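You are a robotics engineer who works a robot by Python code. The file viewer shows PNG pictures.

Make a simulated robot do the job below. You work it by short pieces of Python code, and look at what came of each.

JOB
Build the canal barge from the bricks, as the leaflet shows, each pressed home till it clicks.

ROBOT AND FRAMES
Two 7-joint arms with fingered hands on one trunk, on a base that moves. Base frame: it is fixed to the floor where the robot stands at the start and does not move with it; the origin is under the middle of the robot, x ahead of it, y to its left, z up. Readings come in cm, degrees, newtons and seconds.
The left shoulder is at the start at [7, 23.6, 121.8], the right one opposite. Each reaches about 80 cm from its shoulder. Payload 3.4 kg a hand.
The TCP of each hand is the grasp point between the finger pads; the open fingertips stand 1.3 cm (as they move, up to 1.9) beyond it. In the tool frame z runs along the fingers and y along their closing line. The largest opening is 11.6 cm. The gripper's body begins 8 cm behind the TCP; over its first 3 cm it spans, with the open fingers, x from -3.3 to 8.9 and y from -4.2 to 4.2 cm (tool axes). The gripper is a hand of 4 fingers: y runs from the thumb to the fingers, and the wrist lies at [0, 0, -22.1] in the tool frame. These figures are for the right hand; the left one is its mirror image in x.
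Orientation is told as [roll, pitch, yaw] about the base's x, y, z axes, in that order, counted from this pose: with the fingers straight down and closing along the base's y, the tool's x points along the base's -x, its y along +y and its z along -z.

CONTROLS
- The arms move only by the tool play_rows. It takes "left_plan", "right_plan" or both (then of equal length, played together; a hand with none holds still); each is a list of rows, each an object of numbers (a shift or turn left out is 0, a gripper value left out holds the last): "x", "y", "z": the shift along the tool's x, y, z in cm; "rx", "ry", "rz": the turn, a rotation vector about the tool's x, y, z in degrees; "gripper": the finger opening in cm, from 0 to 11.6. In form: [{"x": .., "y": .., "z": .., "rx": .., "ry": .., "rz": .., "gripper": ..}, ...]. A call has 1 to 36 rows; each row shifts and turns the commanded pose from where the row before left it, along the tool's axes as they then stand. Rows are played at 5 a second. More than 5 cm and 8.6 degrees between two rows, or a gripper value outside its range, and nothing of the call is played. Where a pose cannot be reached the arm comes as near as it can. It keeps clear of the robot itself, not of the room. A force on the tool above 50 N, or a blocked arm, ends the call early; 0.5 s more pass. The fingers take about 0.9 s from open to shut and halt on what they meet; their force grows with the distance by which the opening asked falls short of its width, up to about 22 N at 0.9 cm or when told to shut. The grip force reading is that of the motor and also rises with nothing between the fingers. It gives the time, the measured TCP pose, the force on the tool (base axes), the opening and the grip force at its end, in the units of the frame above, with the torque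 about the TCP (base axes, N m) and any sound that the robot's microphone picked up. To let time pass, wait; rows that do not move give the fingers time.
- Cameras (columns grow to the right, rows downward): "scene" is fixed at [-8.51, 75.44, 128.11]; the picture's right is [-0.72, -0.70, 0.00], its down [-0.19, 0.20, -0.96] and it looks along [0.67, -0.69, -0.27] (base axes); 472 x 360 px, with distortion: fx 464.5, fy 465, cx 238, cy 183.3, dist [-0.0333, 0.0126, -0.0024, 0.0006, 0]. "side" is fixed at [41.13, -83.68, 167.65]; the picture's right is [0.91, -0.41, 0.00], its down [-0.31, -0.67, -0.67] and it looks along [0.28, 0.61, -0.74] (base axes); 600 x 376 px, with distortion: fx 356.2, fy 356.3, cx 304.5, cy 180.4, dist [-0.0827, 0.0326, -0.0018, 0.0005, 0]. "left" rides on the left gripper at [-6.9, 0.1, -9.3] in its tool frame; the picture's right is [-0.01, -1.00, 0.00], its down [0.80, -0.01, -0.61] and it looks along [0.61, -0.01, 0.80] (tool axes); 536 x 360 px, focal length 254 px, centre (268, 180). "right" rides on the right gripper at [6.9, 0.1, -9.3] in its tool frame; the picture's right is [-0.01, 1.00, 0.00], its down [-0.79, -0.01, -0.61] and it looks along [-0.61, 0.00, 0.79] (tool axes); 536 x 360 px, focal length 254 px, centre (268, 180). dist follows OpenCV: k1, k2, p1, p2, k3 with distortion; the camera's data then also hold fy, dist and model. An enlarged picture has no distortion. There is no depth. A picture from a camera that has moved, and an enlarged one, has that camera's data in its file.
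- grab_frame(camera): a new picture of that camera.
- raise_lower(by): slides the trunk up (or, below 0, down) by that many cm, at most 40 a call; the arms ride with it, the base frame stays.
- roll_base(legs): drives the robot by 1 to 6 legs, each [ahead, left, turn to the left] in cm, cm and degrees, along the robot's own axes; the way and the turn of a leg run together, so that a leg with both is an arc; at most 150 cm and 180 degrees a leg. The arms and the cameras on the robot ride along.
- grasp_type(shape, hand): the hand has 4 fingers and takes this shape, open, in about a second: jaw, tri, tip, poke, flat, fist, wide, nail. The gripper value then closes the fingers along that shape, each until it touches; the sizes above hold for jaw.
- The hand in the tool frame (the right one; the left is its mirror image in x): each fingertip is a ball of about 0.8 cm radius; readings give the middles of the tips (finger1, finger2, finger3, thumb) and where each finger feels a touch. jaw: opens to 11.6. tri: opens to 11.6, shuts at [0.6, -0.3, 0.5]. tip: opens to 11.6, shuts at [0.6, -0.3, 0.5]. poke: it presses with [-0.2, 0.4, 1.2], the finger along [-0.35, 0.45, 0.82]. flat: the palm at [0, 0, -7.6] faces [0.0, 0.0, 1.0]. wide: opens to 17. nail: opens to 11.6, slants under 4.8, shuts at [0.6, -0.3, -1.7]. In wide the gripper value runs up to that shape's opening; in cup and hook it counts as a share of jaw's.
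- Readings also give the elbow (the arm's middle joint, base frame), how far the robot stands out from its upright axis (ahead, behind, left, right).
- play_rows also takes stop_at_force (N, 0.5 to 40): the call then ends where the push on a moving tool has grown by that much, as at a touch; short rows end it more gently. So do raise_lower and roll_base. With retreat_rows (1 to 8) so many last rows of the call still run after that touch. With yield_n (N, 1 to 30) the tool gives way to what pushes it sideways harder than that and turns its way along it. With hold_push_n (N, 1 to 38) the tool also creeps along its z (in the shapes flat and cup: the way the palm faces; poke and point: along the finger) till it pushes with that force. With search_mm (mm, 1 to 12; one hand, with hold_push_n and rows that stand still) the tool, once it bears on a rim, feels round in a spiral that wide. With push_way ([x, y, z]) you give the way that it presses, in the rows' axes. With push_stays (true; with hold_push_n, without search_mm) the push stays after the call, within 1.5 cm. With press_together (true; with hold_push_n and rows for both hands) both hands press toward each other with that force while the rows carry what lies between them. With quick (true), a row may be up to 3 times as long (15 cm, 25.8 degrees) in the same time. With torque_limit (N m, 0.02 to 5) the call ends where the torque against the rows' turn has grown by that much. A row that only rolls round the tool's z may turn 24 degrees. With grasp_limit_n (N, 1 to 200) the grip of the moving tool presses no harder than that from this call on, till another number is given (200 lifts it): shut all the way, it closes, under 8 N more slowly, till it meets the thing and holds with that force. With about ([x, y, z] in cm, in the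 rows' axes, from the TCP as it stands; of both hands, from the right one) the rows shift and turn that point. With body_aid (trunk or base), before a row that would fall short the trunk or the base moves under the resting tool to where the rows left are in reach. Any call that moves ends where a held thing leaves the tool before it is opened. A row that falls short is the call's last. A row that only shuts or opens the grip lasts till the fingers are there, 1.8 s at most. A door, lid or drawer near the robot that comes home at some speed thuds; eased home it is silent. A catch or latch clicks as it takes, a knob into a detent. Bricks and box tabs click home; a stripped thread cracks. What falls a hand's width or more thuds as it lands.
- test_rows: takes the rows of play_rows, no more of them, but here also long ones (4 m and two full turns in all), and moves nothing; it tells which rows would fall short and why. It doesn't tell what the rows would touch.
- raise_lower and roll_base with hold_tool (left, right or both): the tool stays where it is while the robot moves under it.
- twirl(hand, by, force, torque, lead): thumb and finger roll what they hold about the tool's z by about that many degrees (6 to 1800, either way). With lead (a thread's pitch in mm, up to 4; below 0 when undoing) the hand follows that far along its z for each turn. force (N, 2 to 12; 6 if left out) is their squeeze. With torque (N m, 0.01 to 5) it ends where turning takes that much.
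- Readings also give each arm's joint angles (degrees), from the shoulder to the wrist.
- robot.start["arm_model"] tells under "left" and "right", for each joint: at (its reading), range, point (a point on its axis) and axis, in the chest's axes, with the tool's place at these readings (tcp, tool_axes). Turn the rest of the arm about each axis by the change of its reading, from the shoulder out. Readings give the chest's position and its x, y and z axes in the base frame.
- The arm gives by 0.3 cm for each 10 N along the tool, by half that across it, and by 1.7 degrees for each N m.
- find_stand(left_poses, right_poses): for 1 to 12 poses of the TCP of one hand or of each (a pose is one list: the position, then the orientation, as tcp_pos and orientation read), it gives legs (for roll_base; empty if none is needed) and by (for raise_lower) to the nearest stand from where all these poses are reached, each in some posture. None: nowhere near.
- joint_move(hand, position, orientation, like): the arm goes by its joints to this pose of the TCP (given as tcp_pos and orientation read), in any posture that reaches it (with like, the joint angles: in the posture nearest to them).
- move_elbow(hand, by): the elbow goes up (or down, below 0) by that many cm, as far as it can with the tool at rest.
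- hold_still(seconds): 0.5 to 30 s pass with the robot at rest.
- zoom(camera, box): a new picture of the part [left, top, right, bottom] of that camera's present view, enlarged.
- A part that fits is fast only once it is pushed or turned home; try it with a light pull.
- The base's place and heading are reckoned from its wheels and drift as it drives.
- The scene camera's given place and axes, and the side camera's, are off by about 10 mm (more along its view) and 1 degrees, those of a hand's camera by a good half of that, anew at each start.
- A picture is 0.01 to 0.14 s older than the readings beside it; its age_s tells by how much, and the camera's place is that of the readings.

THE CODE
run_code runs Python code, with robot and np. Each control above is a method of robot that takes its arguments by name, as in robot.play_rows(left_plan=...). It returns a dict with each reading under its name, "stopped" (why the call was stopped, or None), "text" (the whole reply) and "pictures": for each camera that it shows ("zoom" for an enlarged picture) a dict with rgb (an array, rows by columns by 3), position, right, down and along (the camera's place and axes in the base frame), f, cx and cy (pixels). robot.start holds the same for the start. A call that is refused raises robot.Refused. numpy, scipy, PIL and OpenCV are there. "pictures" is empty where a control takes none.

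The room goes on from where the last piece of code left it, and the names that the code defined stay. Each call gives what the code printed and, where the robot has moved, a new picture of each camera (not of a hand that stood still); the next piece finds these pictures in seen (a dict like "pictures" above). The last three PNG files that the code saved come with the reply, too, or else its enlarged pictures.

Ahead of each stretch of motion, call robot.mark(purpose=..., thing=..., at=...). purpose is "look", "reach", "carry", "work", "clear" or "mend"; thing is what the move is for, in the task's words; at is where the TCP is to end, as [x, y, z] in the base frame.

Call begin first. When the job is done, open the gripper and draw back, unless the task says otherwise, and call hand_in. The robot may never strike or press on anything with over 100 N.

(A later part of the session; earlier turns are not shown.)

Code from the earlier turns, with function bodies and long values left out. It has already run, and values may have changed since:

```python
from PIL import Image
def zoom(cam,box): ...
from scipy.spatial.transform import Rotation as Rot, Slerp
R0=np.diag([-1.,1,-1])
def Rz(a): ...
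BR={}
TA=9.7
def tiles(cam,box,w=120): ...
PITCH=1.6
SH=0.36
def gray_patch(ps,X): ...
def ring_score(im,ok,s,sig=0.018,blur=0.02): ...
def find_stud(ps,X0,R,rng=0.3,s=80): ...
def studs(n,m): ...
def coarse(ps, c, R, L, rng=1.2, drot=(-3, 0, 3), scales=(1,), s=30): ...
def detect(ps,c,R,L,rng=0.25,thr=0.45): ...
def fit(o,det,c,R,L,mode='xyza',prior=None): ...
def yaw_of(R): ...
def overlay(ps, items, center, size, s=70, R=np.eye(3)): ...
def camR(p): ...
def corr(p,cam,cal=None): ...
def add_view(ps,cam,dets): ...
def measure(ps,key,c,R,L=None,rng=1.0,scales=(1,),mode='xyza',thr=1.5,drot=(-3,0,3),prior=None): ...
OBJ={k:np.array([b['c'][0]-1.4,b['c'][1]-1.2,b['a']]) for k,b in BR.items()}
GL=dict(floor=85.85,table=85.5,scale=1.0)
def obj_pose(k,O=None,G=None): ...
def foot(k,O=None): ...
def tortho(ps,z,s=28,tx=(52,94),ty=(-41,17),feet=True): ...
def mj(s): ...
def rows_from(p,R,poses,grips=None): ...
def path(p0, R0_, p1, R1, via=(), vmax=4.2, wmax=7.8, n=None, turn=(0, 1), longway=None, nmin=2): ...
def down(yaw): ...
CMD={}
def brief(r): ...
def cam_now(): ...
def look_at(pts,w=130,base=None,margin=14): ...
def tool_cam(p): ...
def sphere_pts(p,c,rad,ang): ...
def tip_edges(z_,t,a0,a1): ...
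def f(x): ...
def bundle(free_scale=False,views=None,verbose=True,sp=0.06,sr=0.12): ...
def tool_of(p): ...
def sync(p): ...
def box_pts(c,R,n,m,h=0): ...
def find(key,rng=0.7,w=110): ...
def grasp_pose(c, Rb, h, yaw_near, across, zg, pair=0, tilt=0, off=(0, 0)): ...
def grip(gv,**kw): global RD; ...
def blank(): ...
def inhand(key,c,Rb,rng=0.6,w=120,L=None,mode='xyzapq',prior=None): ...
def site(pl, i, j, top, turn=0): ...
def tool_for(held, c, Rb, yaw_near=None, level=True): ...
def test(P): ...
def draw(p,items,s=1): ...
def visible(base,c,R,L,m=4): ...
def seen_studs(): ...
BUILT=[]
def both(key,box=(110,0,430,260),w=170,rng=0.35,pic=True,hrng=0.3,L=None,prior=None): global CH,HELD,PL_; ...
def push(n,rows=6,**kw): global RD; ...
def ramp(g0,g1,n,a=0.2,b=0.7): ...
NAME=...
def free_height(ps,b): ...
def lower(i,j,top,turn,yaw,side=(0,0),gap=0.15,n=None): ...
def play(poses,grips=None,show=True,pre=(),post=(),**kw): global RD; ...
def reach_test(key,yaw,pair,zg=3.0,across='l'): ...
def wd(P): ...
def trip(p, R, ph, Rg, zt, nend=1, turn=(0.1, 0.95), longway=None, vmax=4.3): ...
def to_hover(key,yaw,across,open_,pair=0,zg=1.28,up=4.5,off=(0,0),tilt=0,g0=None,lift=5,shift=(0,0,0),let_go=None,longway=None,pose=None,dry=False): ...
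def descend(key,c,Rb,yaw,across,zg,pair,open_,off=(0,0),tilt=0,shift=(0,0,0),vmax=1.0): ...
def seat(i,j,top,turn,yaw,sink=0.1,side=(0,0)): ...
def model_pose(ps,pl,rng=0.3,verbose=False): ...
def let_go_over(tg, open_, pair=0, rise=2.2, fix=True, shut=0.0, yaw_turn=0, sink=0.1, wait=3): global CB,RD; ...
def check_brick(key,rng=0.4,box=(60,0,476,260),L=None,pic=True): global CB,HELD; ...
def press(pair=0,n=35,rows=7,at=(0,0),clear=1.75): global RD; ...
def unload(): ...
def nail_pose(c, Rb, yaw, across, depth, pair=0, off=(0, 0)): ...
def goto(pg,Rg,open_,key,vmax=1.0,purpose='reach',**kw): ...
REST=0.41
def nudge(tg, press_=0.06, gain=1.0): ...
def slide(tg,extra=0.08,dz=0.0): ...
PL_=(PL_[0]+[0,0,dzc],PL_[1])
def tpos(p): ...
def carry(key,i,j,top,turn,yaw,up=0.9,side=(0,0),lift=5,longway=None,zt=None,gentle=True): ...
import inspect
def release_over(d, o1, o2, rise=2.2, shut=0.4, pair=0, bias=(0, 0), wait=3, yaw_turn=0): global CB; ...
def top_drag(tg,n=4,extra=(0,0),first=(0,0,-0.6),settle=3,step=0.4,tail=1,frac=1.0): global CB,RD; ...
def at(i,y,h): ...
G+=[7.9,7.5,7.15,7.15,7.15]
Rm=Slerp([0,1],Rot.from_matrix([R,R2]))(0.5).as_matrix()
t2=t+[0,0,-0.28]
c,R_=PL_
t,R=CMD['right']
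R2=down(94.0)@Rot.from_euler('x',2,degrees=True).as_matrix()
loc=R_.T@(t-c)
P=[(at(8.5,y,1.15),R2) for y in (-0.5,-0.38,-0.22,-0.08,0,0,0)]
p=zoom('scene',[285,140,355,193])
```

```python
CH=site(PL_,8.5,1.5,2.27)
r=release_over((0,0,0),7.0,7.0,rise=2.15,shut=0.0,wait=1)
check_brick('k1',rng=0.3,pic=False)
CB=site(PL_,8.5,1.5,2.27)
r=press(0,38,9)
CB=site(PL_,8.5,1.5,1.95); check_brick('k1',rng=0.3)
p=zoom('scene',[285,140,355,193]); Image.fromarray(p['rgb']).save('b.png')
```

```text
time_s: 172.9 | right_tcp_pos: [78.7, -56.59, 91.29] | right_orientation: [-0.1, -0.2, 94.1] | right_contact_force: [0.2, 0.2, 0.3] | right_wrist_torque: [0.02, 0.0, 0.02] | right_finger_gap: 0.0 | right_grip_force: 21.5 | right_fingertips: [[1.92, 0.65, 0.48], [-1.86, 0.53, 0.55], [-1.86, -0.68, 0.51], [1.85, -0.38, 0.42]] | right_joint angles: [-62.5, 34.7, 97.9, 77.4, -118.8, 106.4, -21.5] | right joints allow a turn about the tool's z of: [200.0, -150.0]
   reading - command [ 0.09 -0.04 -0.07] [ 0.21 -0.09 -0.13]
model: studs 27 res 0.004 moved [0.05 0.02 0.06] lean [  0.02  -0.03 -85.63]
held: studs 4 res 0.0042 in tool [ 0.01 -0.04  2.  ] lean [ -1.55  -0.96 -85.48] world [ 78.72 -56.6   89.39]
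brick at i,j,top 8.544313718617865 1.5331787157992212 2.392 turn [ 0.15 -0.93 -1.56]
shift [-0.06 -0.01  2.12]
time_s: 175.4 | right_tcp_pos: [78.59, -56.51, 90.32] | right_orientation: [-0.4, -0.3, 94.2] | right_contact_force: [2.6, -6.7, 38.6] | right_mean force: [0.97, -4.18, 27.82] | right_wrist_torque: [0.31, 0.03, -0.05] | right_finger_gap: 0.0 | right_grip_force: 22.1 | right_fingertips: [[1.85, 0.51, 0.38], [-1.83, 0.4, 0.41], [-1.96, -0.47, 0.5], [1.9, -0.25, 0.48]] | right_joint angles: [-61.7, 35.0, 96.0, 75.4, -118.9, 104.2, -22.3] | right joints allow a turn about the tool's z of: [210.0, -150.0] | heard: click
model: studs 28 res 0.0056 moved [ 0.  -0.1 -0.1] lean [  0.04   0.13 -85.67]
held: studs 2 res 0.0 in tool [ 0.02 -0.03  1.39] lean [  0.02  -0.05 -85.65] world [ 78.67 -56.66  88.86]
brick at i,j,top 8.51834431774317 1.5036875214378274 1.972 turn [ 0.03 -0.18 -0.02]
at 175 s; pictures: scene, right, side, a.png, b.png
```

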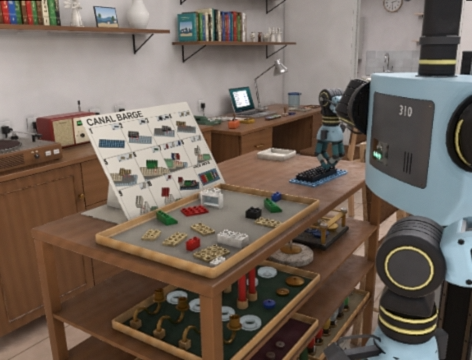

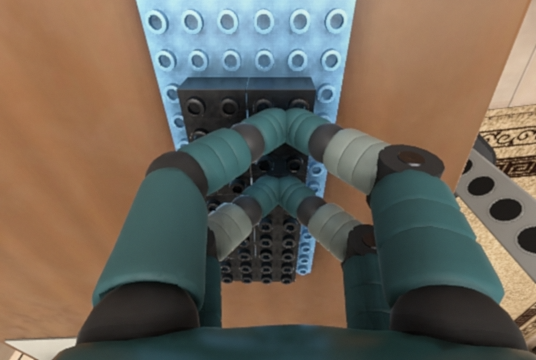

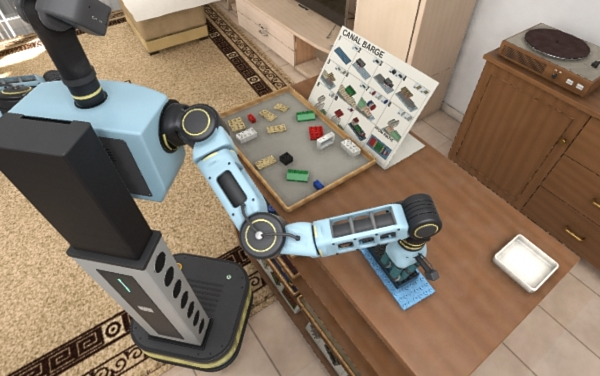

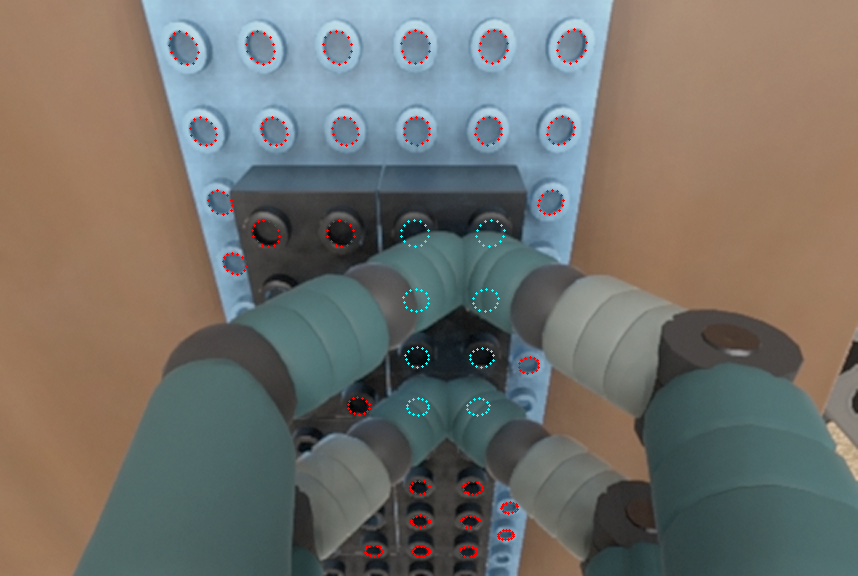

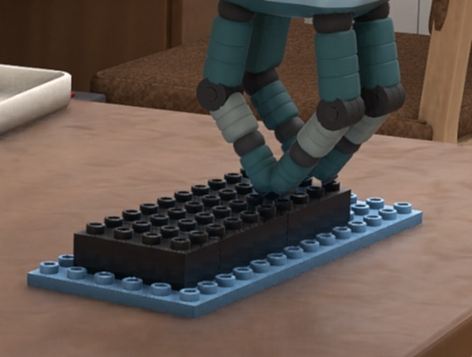

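```python
BUILT.append(dict(key='k1',i=(7,10),j=(1,2),top=1.92))
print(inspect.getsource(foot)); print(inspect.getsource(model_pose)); print(GL,TA,SH,REST,NAME)
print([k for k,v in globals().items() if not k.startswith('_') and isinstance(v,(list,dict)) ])
LEFT=[k for k in OBJ if k not in ('k1','k2','k3','k4','k5','plate')]
for k in LEFT: print(k, np.round(foot(k)@Rz(TA)[:2,:2],2).tolist())
blank()
```

```text
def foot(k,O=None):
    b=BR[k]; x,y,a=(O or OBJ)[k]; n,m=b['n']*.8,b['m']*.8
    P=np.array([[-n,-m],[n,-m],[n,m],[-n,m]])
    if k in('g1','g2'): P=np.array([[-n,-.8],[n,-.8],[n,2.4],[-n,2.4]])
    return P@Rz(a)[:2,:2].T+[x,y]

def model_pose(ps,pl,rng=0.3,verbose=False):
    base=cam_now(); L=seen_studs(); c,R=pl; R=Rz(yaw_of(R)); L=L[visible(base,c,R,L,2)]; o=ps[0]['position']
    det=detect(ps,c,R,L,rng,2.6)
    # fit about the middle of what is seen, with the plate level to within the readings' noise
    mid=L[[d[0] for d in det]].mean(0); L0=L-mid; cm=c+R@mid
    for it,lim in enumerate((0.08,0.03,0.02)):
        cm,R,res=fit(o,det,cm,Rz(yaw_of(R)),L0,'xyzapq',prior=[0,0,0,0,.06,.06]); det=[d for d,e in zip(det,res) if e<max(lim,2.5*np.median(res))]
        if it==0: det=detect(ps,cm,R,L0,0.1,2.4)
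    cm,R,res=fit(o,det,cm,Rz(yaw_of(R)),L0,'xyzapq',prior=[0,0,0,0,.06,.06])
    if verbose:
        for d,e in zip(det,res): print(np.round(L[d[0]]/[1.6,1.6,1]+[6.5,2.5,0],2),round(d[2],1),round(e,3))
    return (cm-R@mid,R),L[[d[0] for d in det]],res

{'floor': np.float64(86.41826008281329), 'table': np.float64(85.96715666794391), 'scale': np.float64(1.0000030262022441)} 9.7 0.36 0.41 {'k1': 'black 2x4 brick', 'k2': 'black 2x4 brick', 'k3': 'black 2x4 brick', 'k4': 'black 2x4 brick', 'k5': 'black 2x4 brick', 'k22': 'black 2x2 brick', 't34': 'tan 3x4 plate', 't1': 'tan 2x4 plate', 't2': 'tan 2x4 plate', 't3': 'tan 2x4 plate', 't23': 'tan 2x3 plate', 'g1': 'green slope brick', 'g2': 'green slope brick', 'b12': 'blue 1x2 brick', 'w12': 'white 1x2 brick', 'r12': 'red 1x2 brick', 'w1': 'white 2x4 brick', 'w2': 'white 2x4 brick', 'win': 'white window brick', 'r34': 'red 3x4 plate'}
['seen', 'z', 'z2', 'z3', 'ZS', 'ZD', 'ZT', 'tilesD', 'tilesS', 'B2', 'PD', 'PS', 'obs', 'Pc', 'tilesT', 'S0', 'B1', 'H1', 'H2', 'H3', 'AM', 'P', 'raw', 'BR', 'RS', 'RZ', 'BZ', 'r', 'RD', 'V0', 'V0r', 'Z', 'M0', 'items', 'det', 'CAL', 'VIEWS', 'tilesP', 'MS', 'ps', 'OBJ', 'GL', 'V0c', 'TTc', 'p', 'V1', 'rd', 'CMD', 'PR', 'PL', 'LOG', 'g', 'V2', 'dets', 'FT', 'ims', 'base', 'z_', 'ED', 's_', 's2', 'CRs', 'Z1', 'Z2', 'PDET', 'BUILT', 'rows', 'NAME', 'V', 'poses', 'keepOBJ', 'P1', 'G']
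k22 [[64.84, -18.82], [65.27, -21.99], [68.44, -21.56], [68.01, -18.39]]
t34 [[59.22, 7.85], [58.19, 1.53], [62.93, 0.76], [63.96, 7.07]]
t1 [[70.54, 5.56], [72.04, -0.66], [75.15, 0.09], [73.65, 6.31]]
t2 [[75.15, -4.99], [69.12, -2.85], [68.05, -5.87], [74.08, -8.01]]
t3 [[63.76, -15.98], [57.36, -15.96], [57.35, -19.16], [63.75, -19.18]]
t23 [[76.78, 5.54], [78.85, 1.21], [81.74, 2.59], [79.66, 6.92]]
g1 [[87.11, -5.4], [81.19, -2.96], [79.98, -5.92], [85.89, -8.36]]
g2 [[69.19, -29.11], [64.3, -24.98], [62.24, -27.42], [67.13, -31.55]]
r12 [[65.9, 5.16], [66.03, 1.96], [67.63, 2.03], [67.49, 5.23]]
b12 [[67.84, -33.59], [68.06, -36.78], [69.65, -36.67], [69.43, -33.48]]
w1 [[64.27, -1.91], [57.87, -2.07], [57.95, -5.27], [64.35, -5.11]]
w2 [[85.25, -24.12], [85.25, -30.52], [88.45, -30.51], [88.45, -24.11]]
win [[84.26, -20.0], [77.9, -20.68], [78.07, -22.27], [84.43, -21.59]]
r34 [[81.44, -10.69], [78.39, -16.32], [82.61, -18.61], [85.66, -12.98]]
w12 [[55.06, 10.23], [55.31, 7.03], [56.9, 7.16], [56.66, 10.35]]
at 175 s; pictures: a.png
```

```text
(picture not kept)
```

```python
KEY='k22'
r=to_hover('k22',17,'l',4.8,pair=1,zg=1.08,g0=0.0)
c,Rb,ps=find('k22')
V=[corr(p,'right') for p in tiles('right',[0,0,536,300],190)]
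Image.fromarray(tortho(V,GL['floor']+0.0,s=20)).save('a.png')
```

```text
time_s: 180.0 | right_tcp_pos: [70.86, -8.13, 92.57] | right_orientation: [0.3, 0.4, 17.5] | right_contact_force: [0.8, -0.3, 0.3] | right_wrist_torque: [0.01, -0.01, -0.03] | right_finger_gap: 4.71 | right_grip_force: 0.0 | right_fingertips: [[1.91, 3.23, 0.56], [-1.87, 3.15, 0.46], [-1.93, -3.2, 0.52], [1.96, -3.23, 0.46]] | right_joint angles: [-51.1, 71.3, 52.9, 135.5, -97.7, 99.0, 159.2] | right joints allow a turn about the tool's z of: [10.0, -330.0]
   reading - command [-0.04 -0.03  0.07] [0.17 0.47 0.07]
k22 studs 4 at [69.01 -8.7  88.75] yaw -72.27 vs map [-0.08 -0.03  0.05] 0.3 res 0.0036
at 180 s; pictures: scene, right, side, a.png
```

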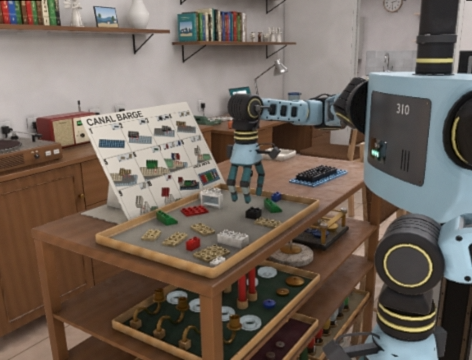

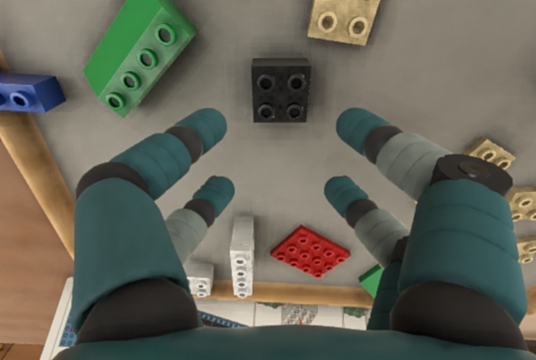

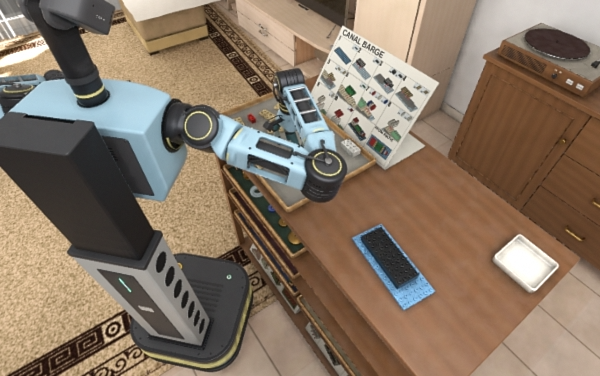

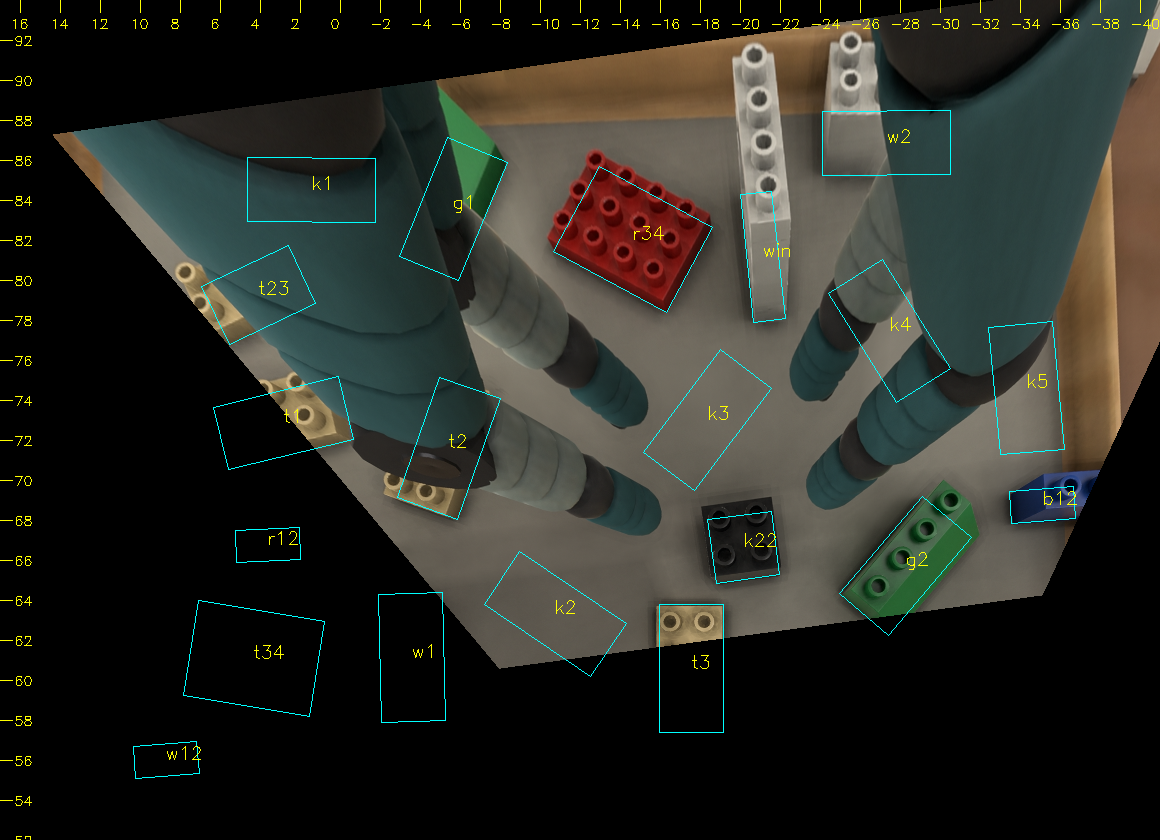

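```python
r=descend('k22',c,Rb,17,'l',1.12,1,4.6)
r=grip(2.3)
HELD,ps=inhand('k22',c,Rb,prior=[0,0,0.05,0,0.02,0.02])
Image.fromarray(zoom('right',[120,40,420,241])['rgb']).save('a.png')
```

```text
time_s: 181.8 | right_tcp_pos: [70.89, -8.08, 88.22] | right_orientation: [-0.1, 0.3, 17.7] | right_contact_force: [-0.2, 0.5, -0.1] | right_wrist_torque: [-0.01, 0.01, -0.04] | right_finger_gap: 4.58 | right_grip_force: 0.1 | right_fingertips: [[1.93, 3.18, 0.53], [-1.87, 3.15, 0.46], [-1.94, -3.05, 0.56], [1.93, -3.08, 0.52]] | right_joint angles: [-49.2, 69.6, 42.9, 134.8, -105.1, 94.4, 158.6] | right joints allow a turn about the tool's z of: [20.0, -330.0]
   reading - command [0.08 0.04 0.13] [-0.19  0.26 -0.03]
time_s: 183.3 | right_tcp_pos: [70.9, -8.07, 88.2] | right_orientation: [-0.1, 0.2, 17.7] | right_contact_force: [-0.3, 0.7, 1.2] | right_mean force: [0.0, 0.04, 0.09] | right_wrist_torque: [-0.02, 0.0, 0.0] | right_finger_gap: 2.38 | right_grip_force: 6.1 | right_fingertips: [[1.89, 2.08, 0.36], [-1.82, 0.68, -0.01], [-1.9, -0.72, -0.06], [1.85, -2.14, 0.3]] | right_touch: [[1.89, 1.61, 0.39], -, -, [1.91, -1.55, 0.4]] | right_joint angles: [-49.3, 69.6, 42.9, 134.8, -105.1, 94.3, 158.6] | right joints allow a turn about the tool's z of: [20.0, -330.0]
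held: studs 4 res 0.0021 in tool [ 1.95 -0.03 -0.57] lean [ -0.    -0.39 -72.25] world [68.88 -8.69 88.66]
at 183 s; pictures: scene, right, side, a.png
```

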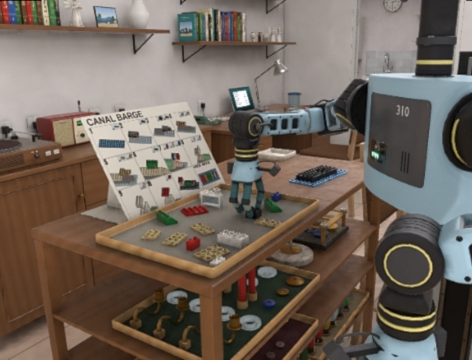

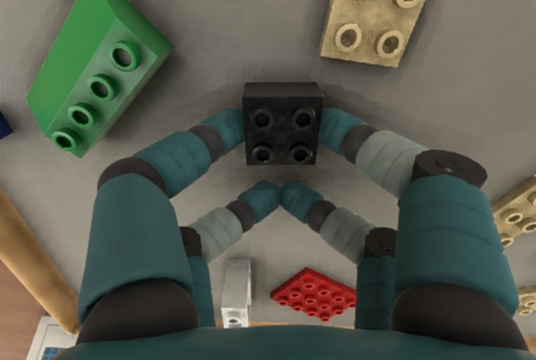

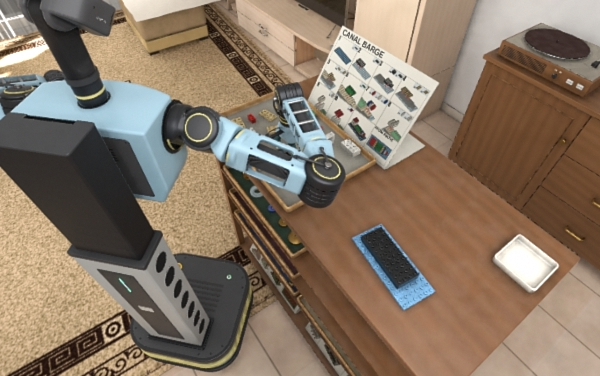

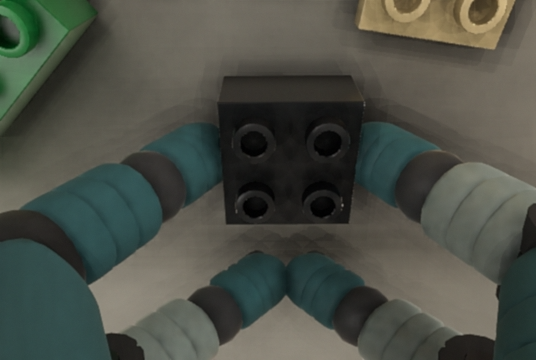

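```python
r=carry('k22',11.5,2.5,1.92,0,-86,up=1.0,side=(0.8,0))
both('k22',box=(60,0,476,280))
p=zoom('scene',[285,140,355,193]); Image.fromarray(p['rgb']).save('b.png')
```

```text
Traceback (most recent call last):
  File "code99", line 1, in <module>
    r=carry('k22',11.5,2.5,1.92,0,-86,up=1.0,side=(0.8,0))
  File "code79", line 7, in carry
    tr=robot.test_rows(right_plan=rows_from(p,R,P+[(pt,Rt_)]))['text']
       ~~~~~~~~~~~~~~~^^^^^^^^^^^^^^^^^^^^^^^^^^^^^^^^^^^^^^^^
Refused: the rows must be a list of 1 to 36 entries
at 183 s; pictures: none, as the robot has not moved
```

```python
for tn in (0,90):
    ct,Rt=site(PL_,11.5,2.5,1.92,tn); pt,Rt_=tool_for(HELD,ct,Rt,-86); print(tn,pt,yaw_of(Rt_@R0.T))
r=carry('k22',11.5,2.5,1.92,90,-86,up=1.0,side=(0.8,0))
both('k22',box=(60,0,476,280))
p=zoom('scene',[285,140,355,193]); Image.fromarray(p['rgb']).save('b.png')
```

```text
0 [ 78.68 -61.47  88.22] -175.9224022405156
90 [ 80.79 -63.24  88.21] -85.92165417251286
time_s: 190.0 | right_tcp_pos: [80.82, -64.03, 90.08] | right_orientation: [0.0, 0.5, -85.7] | right_contact_force: [0.4, 0.3, -0.3] | right_wrist_torque: [0.05, 0.01, 0.03] | right_finger_gap: 2.43 | right_grip_force: 4.0 | right_fingertips: [[1.94, 2.04, 0.55], [-1.93, 1.11, 0.16], [-1.94, -1.23, 0.22], [1.92, -2.09, 0.51]] | right_touch: [[1.93, 1.61, 0.51], -, -, [1.97, -1.61, 0.51]] | right_joint angles: [-62.1, 50.6, 105.8, 41.8, -130.3, 99.6, 138.6] | right joints allow a turn about the tool's z of: [40.0, -300.0]
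   reading - command [-0.03  0.    0.46] [0.12 0.4  0.22]
model: studs 13 res 0.005 moved [-0.14  0.26  0.03] lean [ -0.01  -0.15 -85.61]
held: studs 4 res 0.0019 in tool [ 1.89 -0.02 -0.49] lean [   0.73   -0.05 -175.71] world [ 80.67 -62.19  90.42]
brick at i,j,top 12.240184443961226 2.5588547997809603 3.471 turn [-90.1   -0.04   0.58]
at 190 s; pictures: scene, right, side, a.png, b.png
```

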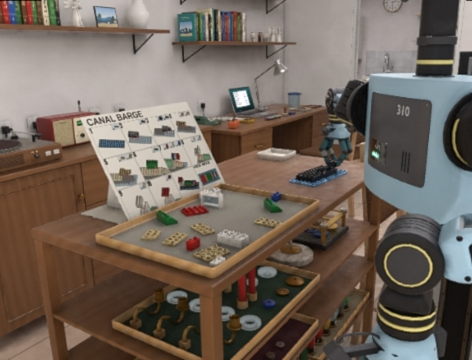

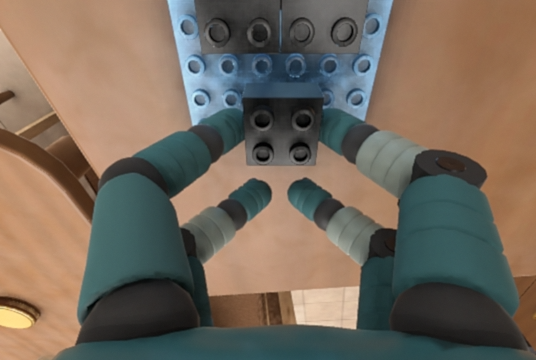

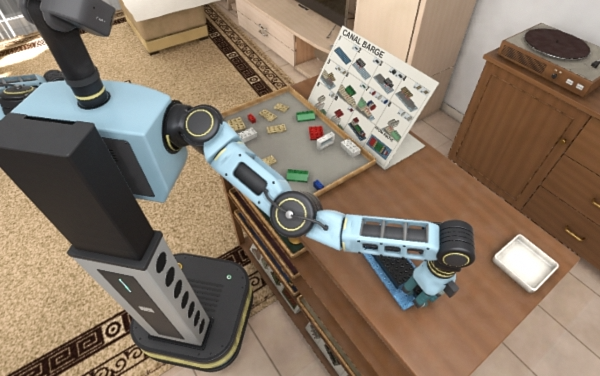

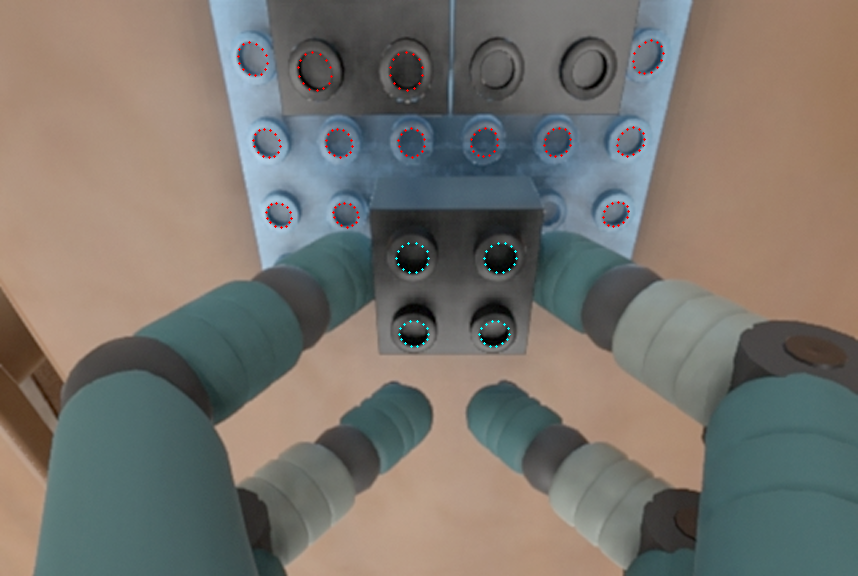

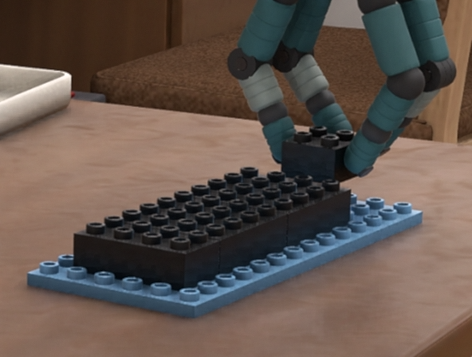

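```python
TG=(11.5,2.5,1.92,90,-86)
robot.mark(purpose='carry',thing=NAME['k22'],at=[80.7,-62.9,88.8])
r=seat(*TG,sink=0.1,side=(0.05,0))
both('k22',box=(60,0,476,280))
p=zoom('scene',[285,140,355,193]); Image.fromarray(p['rgb']).save('b.png')
```

```text
time_s: 191.7 | right_tcp_pos: [80.6, -62.86, 88.59] | right_orientation: [0.4, 1.0, -85.7] | right_contact_force: [0.0, -0.3, 1.8] | right_wrist_torque: [0.1, -0.02, -0.04] | right_finger_gap: 2.43 | right_grip_force: 3.8 | right_fingertips: [[1.92, 2.2, 0.49], [-1.92, 1.31, 0.18], [-1.94, -1.23, 0.22], [1.92, -2.09, 0.51]] | right_touch: [[1.82, 1.53, 0.44], -, -, [1.93, -1.53, 0.48]] | right_joint angles: [-56.5, 47.5, 104.6, 47.8, -133.6, 101.2, 140.1] | right joints allow a turn about the tool's z of: [40.0, -310.0]
   reading - command [-0.05  0.09  0.01] [-0.04 -0.35 -0.  ]
model: studs 17 res 0.0095 moved [ 0.06 -0.02  0.05] lean [ -0.1   -0.11 -85.77]
held: studs 4 res 0.0012 in tool [ 1.91 -0.01 -0.52] lean [  -0.56    0.67 -175.68] world [ 80.51 -61.04  89.23]
brick at i,j,top 11.49719658874643 2.4877251152533146 2.232 turn [-89.9    0.77  -0.67]
at 192 s; pictures: scene, right, side, a.png, b.png
```

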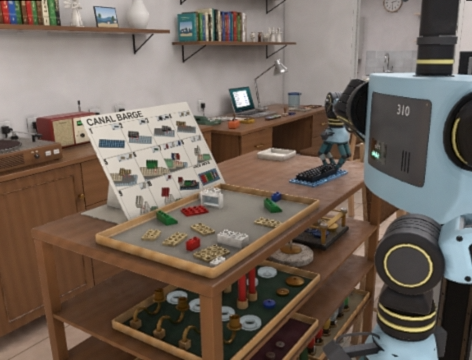

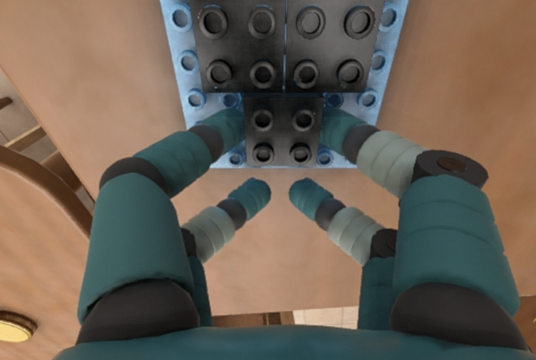

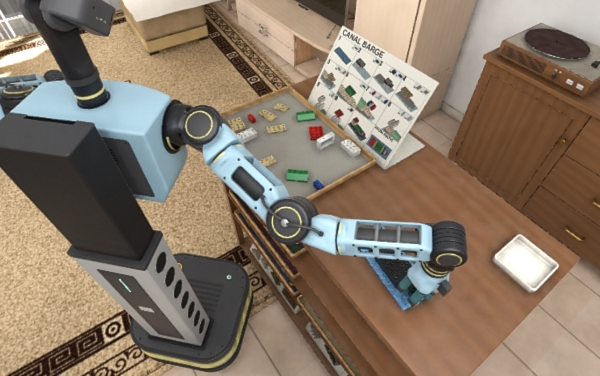

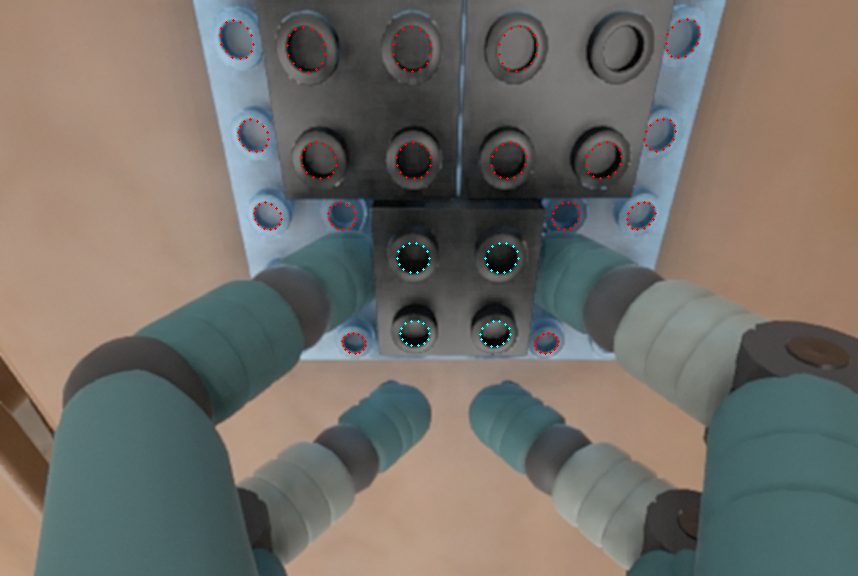

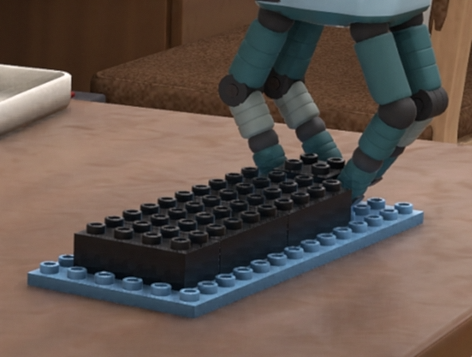

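```python
robot.mark(purpose='work',thing=NAME['k22'],at=[80.6,-62.9,90.3])
r=release_over((0,0,0),4.0,4.0,rise=2.1,shut=0.0,pair=1,wait=2)
sync(cam_now()); CB=site(PL_,11.5,2.5,2.27,90)
r=press(1,28,8)
CB=site(PL_,11.5,2.5,1.95,90); check_brick('k22',rng=0.3)
p=zoom('scene',[285,140,355,193]); Image.fromarray(p['rgb']).save('b.png')
```

```text
time_s: 196.0 | right_tcp_pos: [80.61, -62.91, 91.24] | right_orientation: [0.2, -0.1, -85.7] | right_contact_force: [0.4, -0.2, 0.2] | right_wrist_torque: [0.02, 0.01, 0.03] | right_finger_gap: 0.0 | right_grip_force: 21.6 | right_fingertips: [[1.94, 0.68, 0.54], [-1.94, 0.49, 0.42], [-1.88, -0.5, 0.44], [1.91, -0.45, 0.35]] | right_joint angles: [-59.4, 47.9, 106.8, 50.0, -132.9, 103.7, 141.4] | right joints allow a turn about the tool's z of: [40.0, -310.0]
   reading - command [-0.04  0.02 -0.09] [-0.08 -0.21  0.04]
shift [ 0.1  -0.17  1.82]
time_s: 198.2 | right_tcp_pos: [80.54, -62.93, 90.28] | right_orientation: [0.7, 0.7, -85.7] | right_contact_force: [1.4, -4.4, 27.6] | right_mean force: [2.7, -3.33, 20.46] | right_wrist_torque: [0.6, -0.06, -0.05] | right_finger_gap: 0.0 | right_grip_force: 21.8 | right_fingertips: [[1.91, 0.5, 0.48], [-1.92, 0.4, 0.36], [-1.88, -0.5, 0.44], [1.91, -0.45, 0.35]] | right_joint angles: [-58.6, 48.2, 105.7, 47.8, -132.4, 101.9, 140.6] | right joints allow a turn about the tool's z of: [40.0, -310.0]
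model: studs 16 res 0.0064 moved [-0.02  0.02 -0.04] lean [ -0.09  -0.14 -85.73]
held: studs 2 res 0.0 in tool [1.9  0.02 1.31] lean [-0.1   0.08  4.04] world [ 80.5  -60.93  88.98]
brick at i,j,top 11.443174364389648 2.4948476828761805 2.013 turn [89.78 -0.    0.04]
at 198 s; pictures: scene, right, side, a.png, b.png
```

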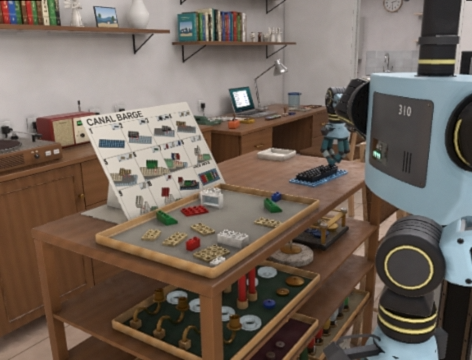

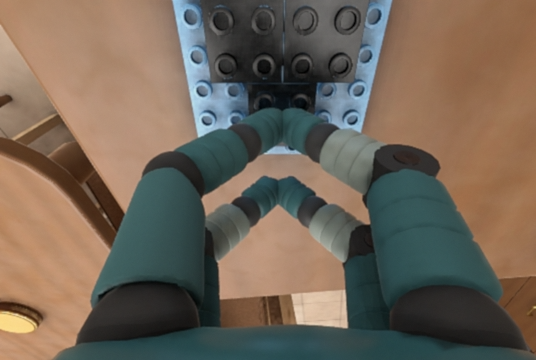

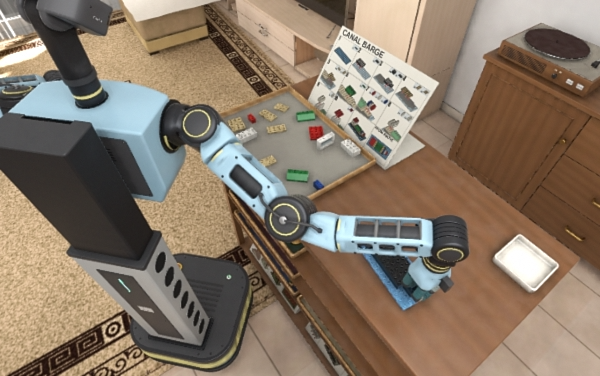

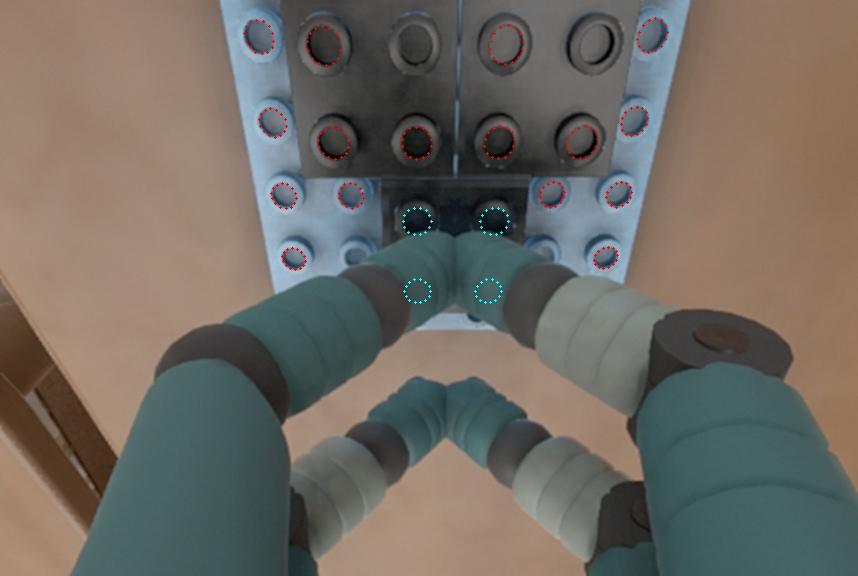

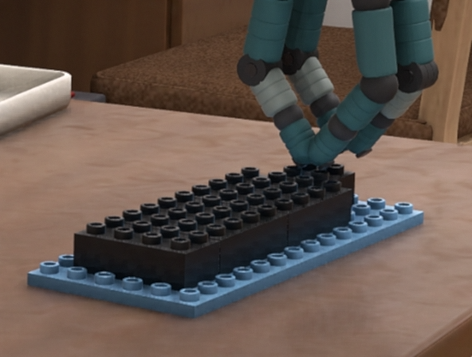

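```python
r=push(38,7)
CB=site(PL_,11.5,2.5,1.95,90); check_brick('k22',rng=0.3)
p=zoom('scene',[300,150,355,191]); Image.fromarray(p['rgb']).save('b.png')
```

```text
time_s: 199.7 | right_tcp_pos: [80.5, -62.91, 90.23] | right_orientation: [0.8, 0.8, -85.7] | right_contact_force: [3.5, -8.3, 36.9] | right_mean force: [3.25, -7.83, 34.9] | right_wrist_torque: [0.75, -0.08, -0.06] | right_finger_gap: 0.0 | right_grip_force: 22.1 | right_fingertips: [[1.91, 0.5, 0.48], [-1.92, 0.4, 0.36], [-1.88, -0.5, 0.44], [1.86, -0.31, 0.26]] | right_joint angles: [-58.6, 48.6, 105.7, 46.9, -132.2, 101.6, 140.2] | right joints allow a turn about the tool's z of: [40.0, -310.0] | heard: click
model: studs 15 res 0.0076 moved [ 0.09 -0.13  0.08] lean [ -0.01  -0.16 -85.87]
held: studs 2 res 0.0 in tool [1.88 0.05 1.28] lean [-0.13  0.04  3.93] world [ 80.57 -61.08  89.05]
brick at i,j,top 11.450614341685164 2.496787381154894 1.997 turn [89.8   0.04  0.03]
at 200 s; pictures: scene, side, a.png, b.png
```

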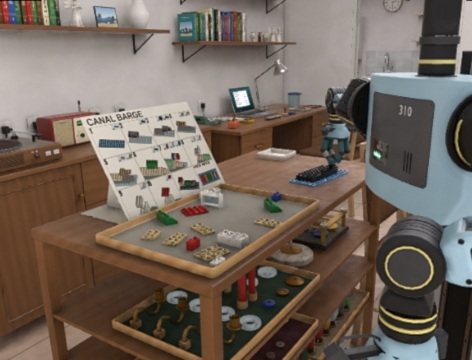

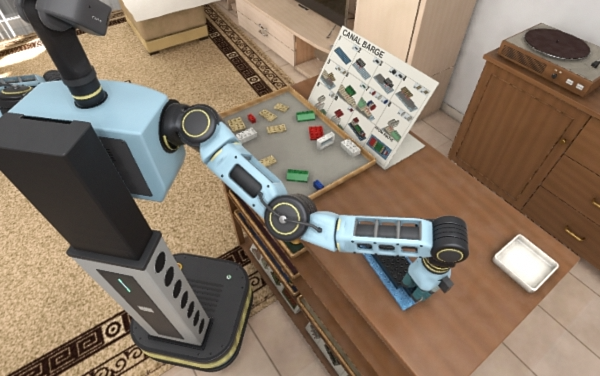

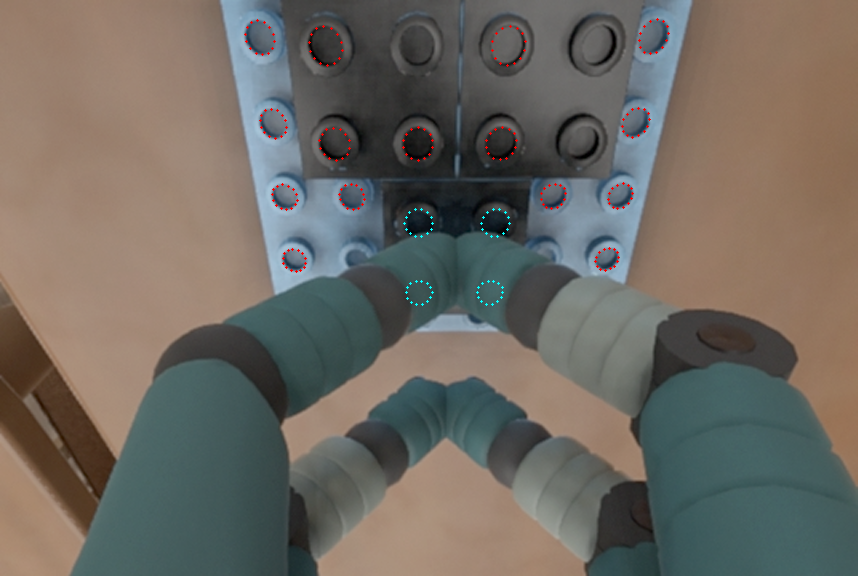

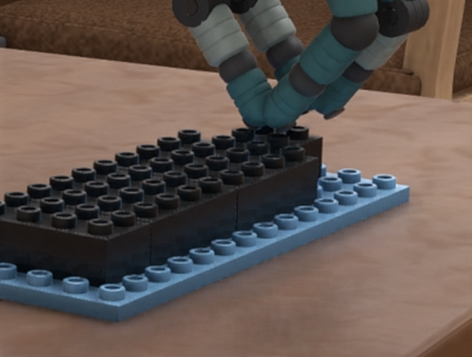

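```python
BUILT.append(dict(key='k22',i=(11,12),j=(2,3),top=1.92))
KEY='t34'
for kw in (dict(yaw=180,longway=266),dict(yaw=0)):
    try: to_hover('t34',kw['yaw'],'l',7.6,pair=0,zg=0.9,g0=0.0,longway=kw.get('longway'),dry=True)
    except Exception as e: print(kw,str(e)[:900])
print(robot.start['arm_model']['right'])
blank()
```

```text
{'yaw': 180, 'longway': 266} the rows must be a list of 1 to 36 entries
{'yaw': 0} 28 rows: right hand would fall short: row 12, 13, 14, 15, 16, 17, 18, 19, 20, 21, 22, 23, 24, 25, 26 (row 12: joint 1, 6, 7 at its end (1 is at the shoulder); short by 2.3 cm and 2.0 degrees; another posture of the arm reaches the last pose; with body_aid the robot looks for a place from which the rows are in reach)
right fingertips at the last pose, as now bent (base frame): [[57.8, 14.9, 91.0], [61.6, 14.8, 90.9], [61.6, 13.8, 90.9], [57.8, 14.0, 91.1]]
{'at': [-14.68, 129.23, 28.53, 117.28, -52.18, 80.6, 129.25], 'range': [[-66.0, 170.0], [-23.0, 147.0], [-147.0, 147.0], [2.0, 144.0], [-164.0, 164.0], [-115.0, 115.0], [-172.0, 172.0]], 'point': [[6.69, -16.85, -0.43], [6.69, -23.54, -0.43], [7.99, -29.89, 4.6], [13.73, -43.85, 16.72], [22.81, -39.37, 16.92], [38.62, -26.51, 13.65], [38.65, -26.5, 8.15]], 'axis': [[0.0, -1.0, 0.0006], [-0.968, 0.0001, 0.2509], [0.1587, -0.7743, 0.6126], [-0.2915, 0.556, 0.7784], [0.7657, 0.6234, -0.1586], [-0.6317, 0.7752, -0.0026], [0.0054, 0.0011, -1.0]], 'slides': [False, False, False, False, False, False, False], 'tcp': [38.74, -26.48, -8.49], 'tool_axes': [[-1.0, 0.0012, -0.0054], [0.0012, 1.0, 0.0011], [0.0054, 0.0011, -1.0]]}
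at 200 s; pictures: scene, side, a.png
```

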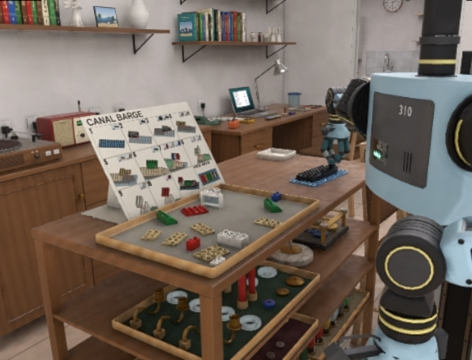

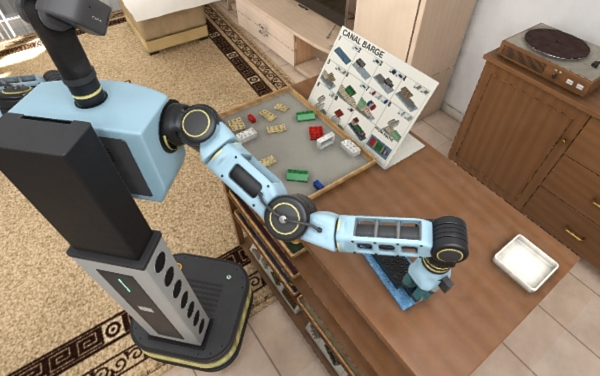

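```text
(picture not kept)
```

```python
def bumped(P,b):
    n=len(P); return [(p,Rz(b*np.sin(np.pi*(k+1)/n)**2)@R) for k,(p,R) in enumerate(P)]
def steps_ok(rows):
    return all(np.linalg.norm([r_['x'],r_['y'],r_['z']])<4.98 and np.linalg.norm([r_['rx'],r_['ry'],r_['rz']])<8.55 for r_ in rows)
def plan_trip(p,R,ph,Rg,zt,nend,pre,post,longway=None,turns=((0.1,0.95),(0.08,0.75),(0.25,0.95),(0.06,0.6),(0.4,0.95)),bumps=(0,15,30),gentle=False):
    first=None
    for b in bumps:
        for tn in turns:
            P=bumped(trip(p,R,ph,Rg,zt,nend=nend,turn=tn,longway=longway),b)
            if gentle: P=[(p+(P[0][0]-p)*0.4,R)]+P
            rows=rows_from(*CMD['right'],pre+P+post)
            if len(rows)-len(post)>36 or not steps_ok(rows[:len(rows)-len(post)]): continue
            if len(rows)>36: rows=rows_from(*CMD['right'],(pre+P+post)[len(rows)-36:])
            tr=robot.test_rows(right_plan=rows)['text']
            if tr.startswith('every row'): print('turn',tn,'bump',b,'rows',len(pre+P)); return P
            first=first or tr
    raise RuntimeError(str(first)[:600])
def to_hover(key,yaw,across,open_,pair=0,zg=1.28,up=4.5,off=(0,0),tilt=0,g0=None,lift=5,shift=(0,0,0),longway=None,pose=None,dry=False,**kw):
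    c,Rb=pose or obj_pose(key); pg,Rg=grasp_pose(c,Rb,BR[key]['h'],yaw,across,zg,pair,tilt,off); ph=pg+[0,0,up]+np.array(shift)
    sync(cam_now()); unload(); p,R=CMD['right']
    P=plan_trip(p,R,ph,Rg,max(p[2],ph[2])+lift,1,[],[(pg,Rg)],longway,**kw)
    if dry: return P
    robot.mark(purpose='reach',thing=NAME[key],at=pg.round(1).tolist())
    return play(P,ramp(g0,open_,len(P)))
def carry(key,i,j,top,turn,yaw,up=0.9,side=(0,0),lift=5,longway=None,zt=None,gentle=True,dry=False,**kw):
    ct,Rt=site(PL_,i+side[0]/PITCH,j+side[1]/PITCH,top,turn); pt,Rt_=tool_for(HELD,ct,Rt,yaw); ph=pt+[0,0,REST+up]
    p,R=CMD['right']; zt=zt or max(p[2],ph[2])+lift
    P=plan_trip(p,R,ph,Rt_,zt,3,[],[(pt,Rt_)],longway,turns=((0.12,0.88),(0.3,0.9),(0.12,0.7),(0.45,0.92)),gentle=gentle,**kw)
    if dry: return P
    robot.mark(purpose='carry',thing=NAME[key],at=pt.round(1).tolist())
    return play(P)
P=to_hover('t34',0,'l',7.6,pair=0,zg=0.9,g0=0.0,dry=True)
print([round(yaw_of(R@R0.T)) for p,R in P]); print(np.round([p for p,R in P],1).tolist())
blank()
```

```text
Traceback (most recent call last):
  File "code105", line 32, in <module>
    P=to_hover('t34',0,'l',7.6,pair=0,zg=0.9,g0=0.0,dry=True)
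  File "code105", line 21, in to_hover
    P=plan_trip(p,R,ph,Rg,max(p[2],ph[2])+lift,1,[],[(pg,Rg)],longway,**kw)
  File "code105", line 17, in plan_trip
    raise RuntimeError(str(first)[:600])
RuntimeError: right hand would fall short: row 12, 13, 14, 15, 16, 17, 18, 19, 20, 21, 22, 23, 24, 25, 27 (row 12: joint 6, 7 at its end (1 is at the shoulder); short by 3.0 cm and 3.0 degrees; another posture of the arm reaches the last pose; with body_aid the robot looks for a place from which the rows are in reach)
right fingertips at the last pose, as now bent (base frame): [[57.6, 15.0, 87.8], [61.4, 14.9, 87.8], [61.4, 13.9, 87.8], [57.6, 14.1, 87.9]]
at 200 s; pictures: scene, side
```

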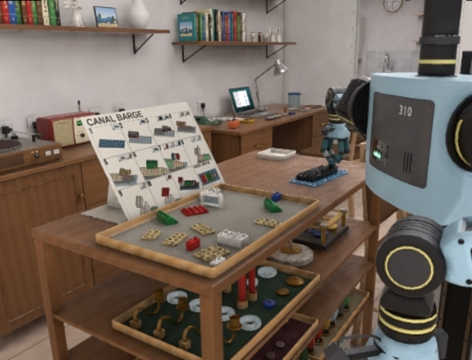

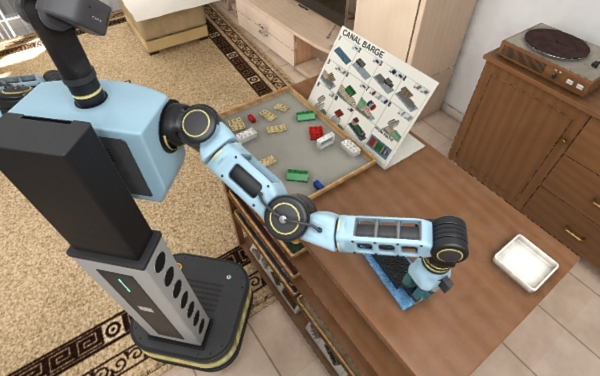

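```python
sync(cam_now()); p,R=CMD['right']
def probe(pos,yaws,mid_yaw=70):
    out=[]
    for y in yaws:
        P=[(p+[0,0,4],R),(np.array([80,-40,94.]),down(-10)),(np.array([73,-12,94.]),down(mid_yaw)),(np.r_[pos[:2],92.3],down(min(y,mid_yaw+100))),(np.r_[pos[:2],92.3],down(y)),(np.r_[pos[:2],87.8],down(y))]
        tr=robot.test_rows(right_plan=rows_from(p,R,P))['text'].split('\n')[0]
        print(np.round(pos[:2]),y,tr[:170])
probe(np.array([59.47,14.53]),[0,10,20,40,180])
probe(np.array([69.5,14.4]),[23,203])
probe(np.array([71.5,8.6]),[80]); probe(np.array([71.5,4.8]),[260],150)
probe(np.array([62.3,-5.2]),[99.5]); probe(np.array([63,-9]),[279.5],170)
probe(np.array([77.4,17.4]),[35,215,125])
blank()
```

```text
[59. 15.] 0 right hand would fall short: row 4, 5, 6 (row 4: joint 2, 7 at its end (1 is at the shoulder); short by 8.7 cm and 21.0 degrees; another posture of the arm reaches the la
[59. 15.] 10 right hand would fall short: row 4, 5, 6 (row 4: joint 2, 7 at its end (1 is at the shoulder); short by 6.5 cm and 14.0 degrees; another posture of the arm reaches the la
[59. 15.] 20 right hand would fall short: row 4, 5, 6 (row 4: joint 2, 7 at its end (1 is at the shoulder); short by 4.2 cm and 7.0 degrees; another posture of the arm reaches the las
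[59. 15.] 40 every row is in reach
[59. 15.] 180 every row is in reach
[70. 14.] 23 every row is in reach
[70. 14.] 203 every row is in reach
[72.  9.] 80 every row is in reach
[72.  5.] 260 every row is in reach
[62. -5.] 99.5 right hand would fall short: row 4, 5, 6 (row 4: joint 4 at its end (1 is at the shoulder); short by 4.3 cm and 9.0 degrees; the last pose is in reach with the trunk move
[63 -9] 279.5 right hand would fall short: row 3, 4, 5, 6 (row 3: joint 6, 7 at its end (1 is at the shoulder); short by 21.5 cm and 134.0 degrees; the last pose is in reach with the t
[77. 17.] 35 every row is in reach
[77. 17.] 215 every row is in reach
[77. 17.] 125 every row is in reach
at 200 s; pictures: scene, side, a.png
```

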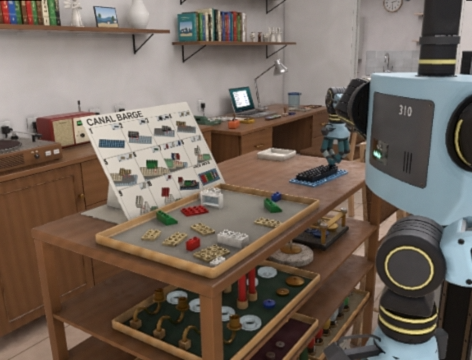

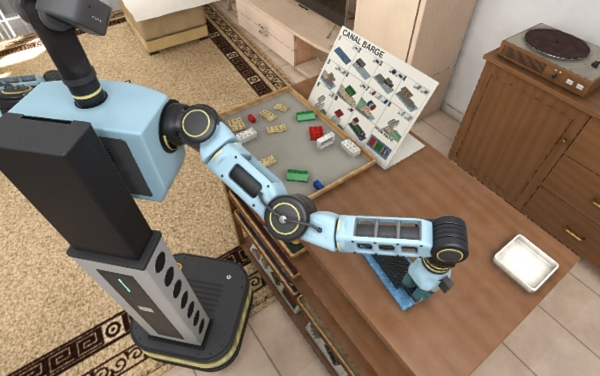

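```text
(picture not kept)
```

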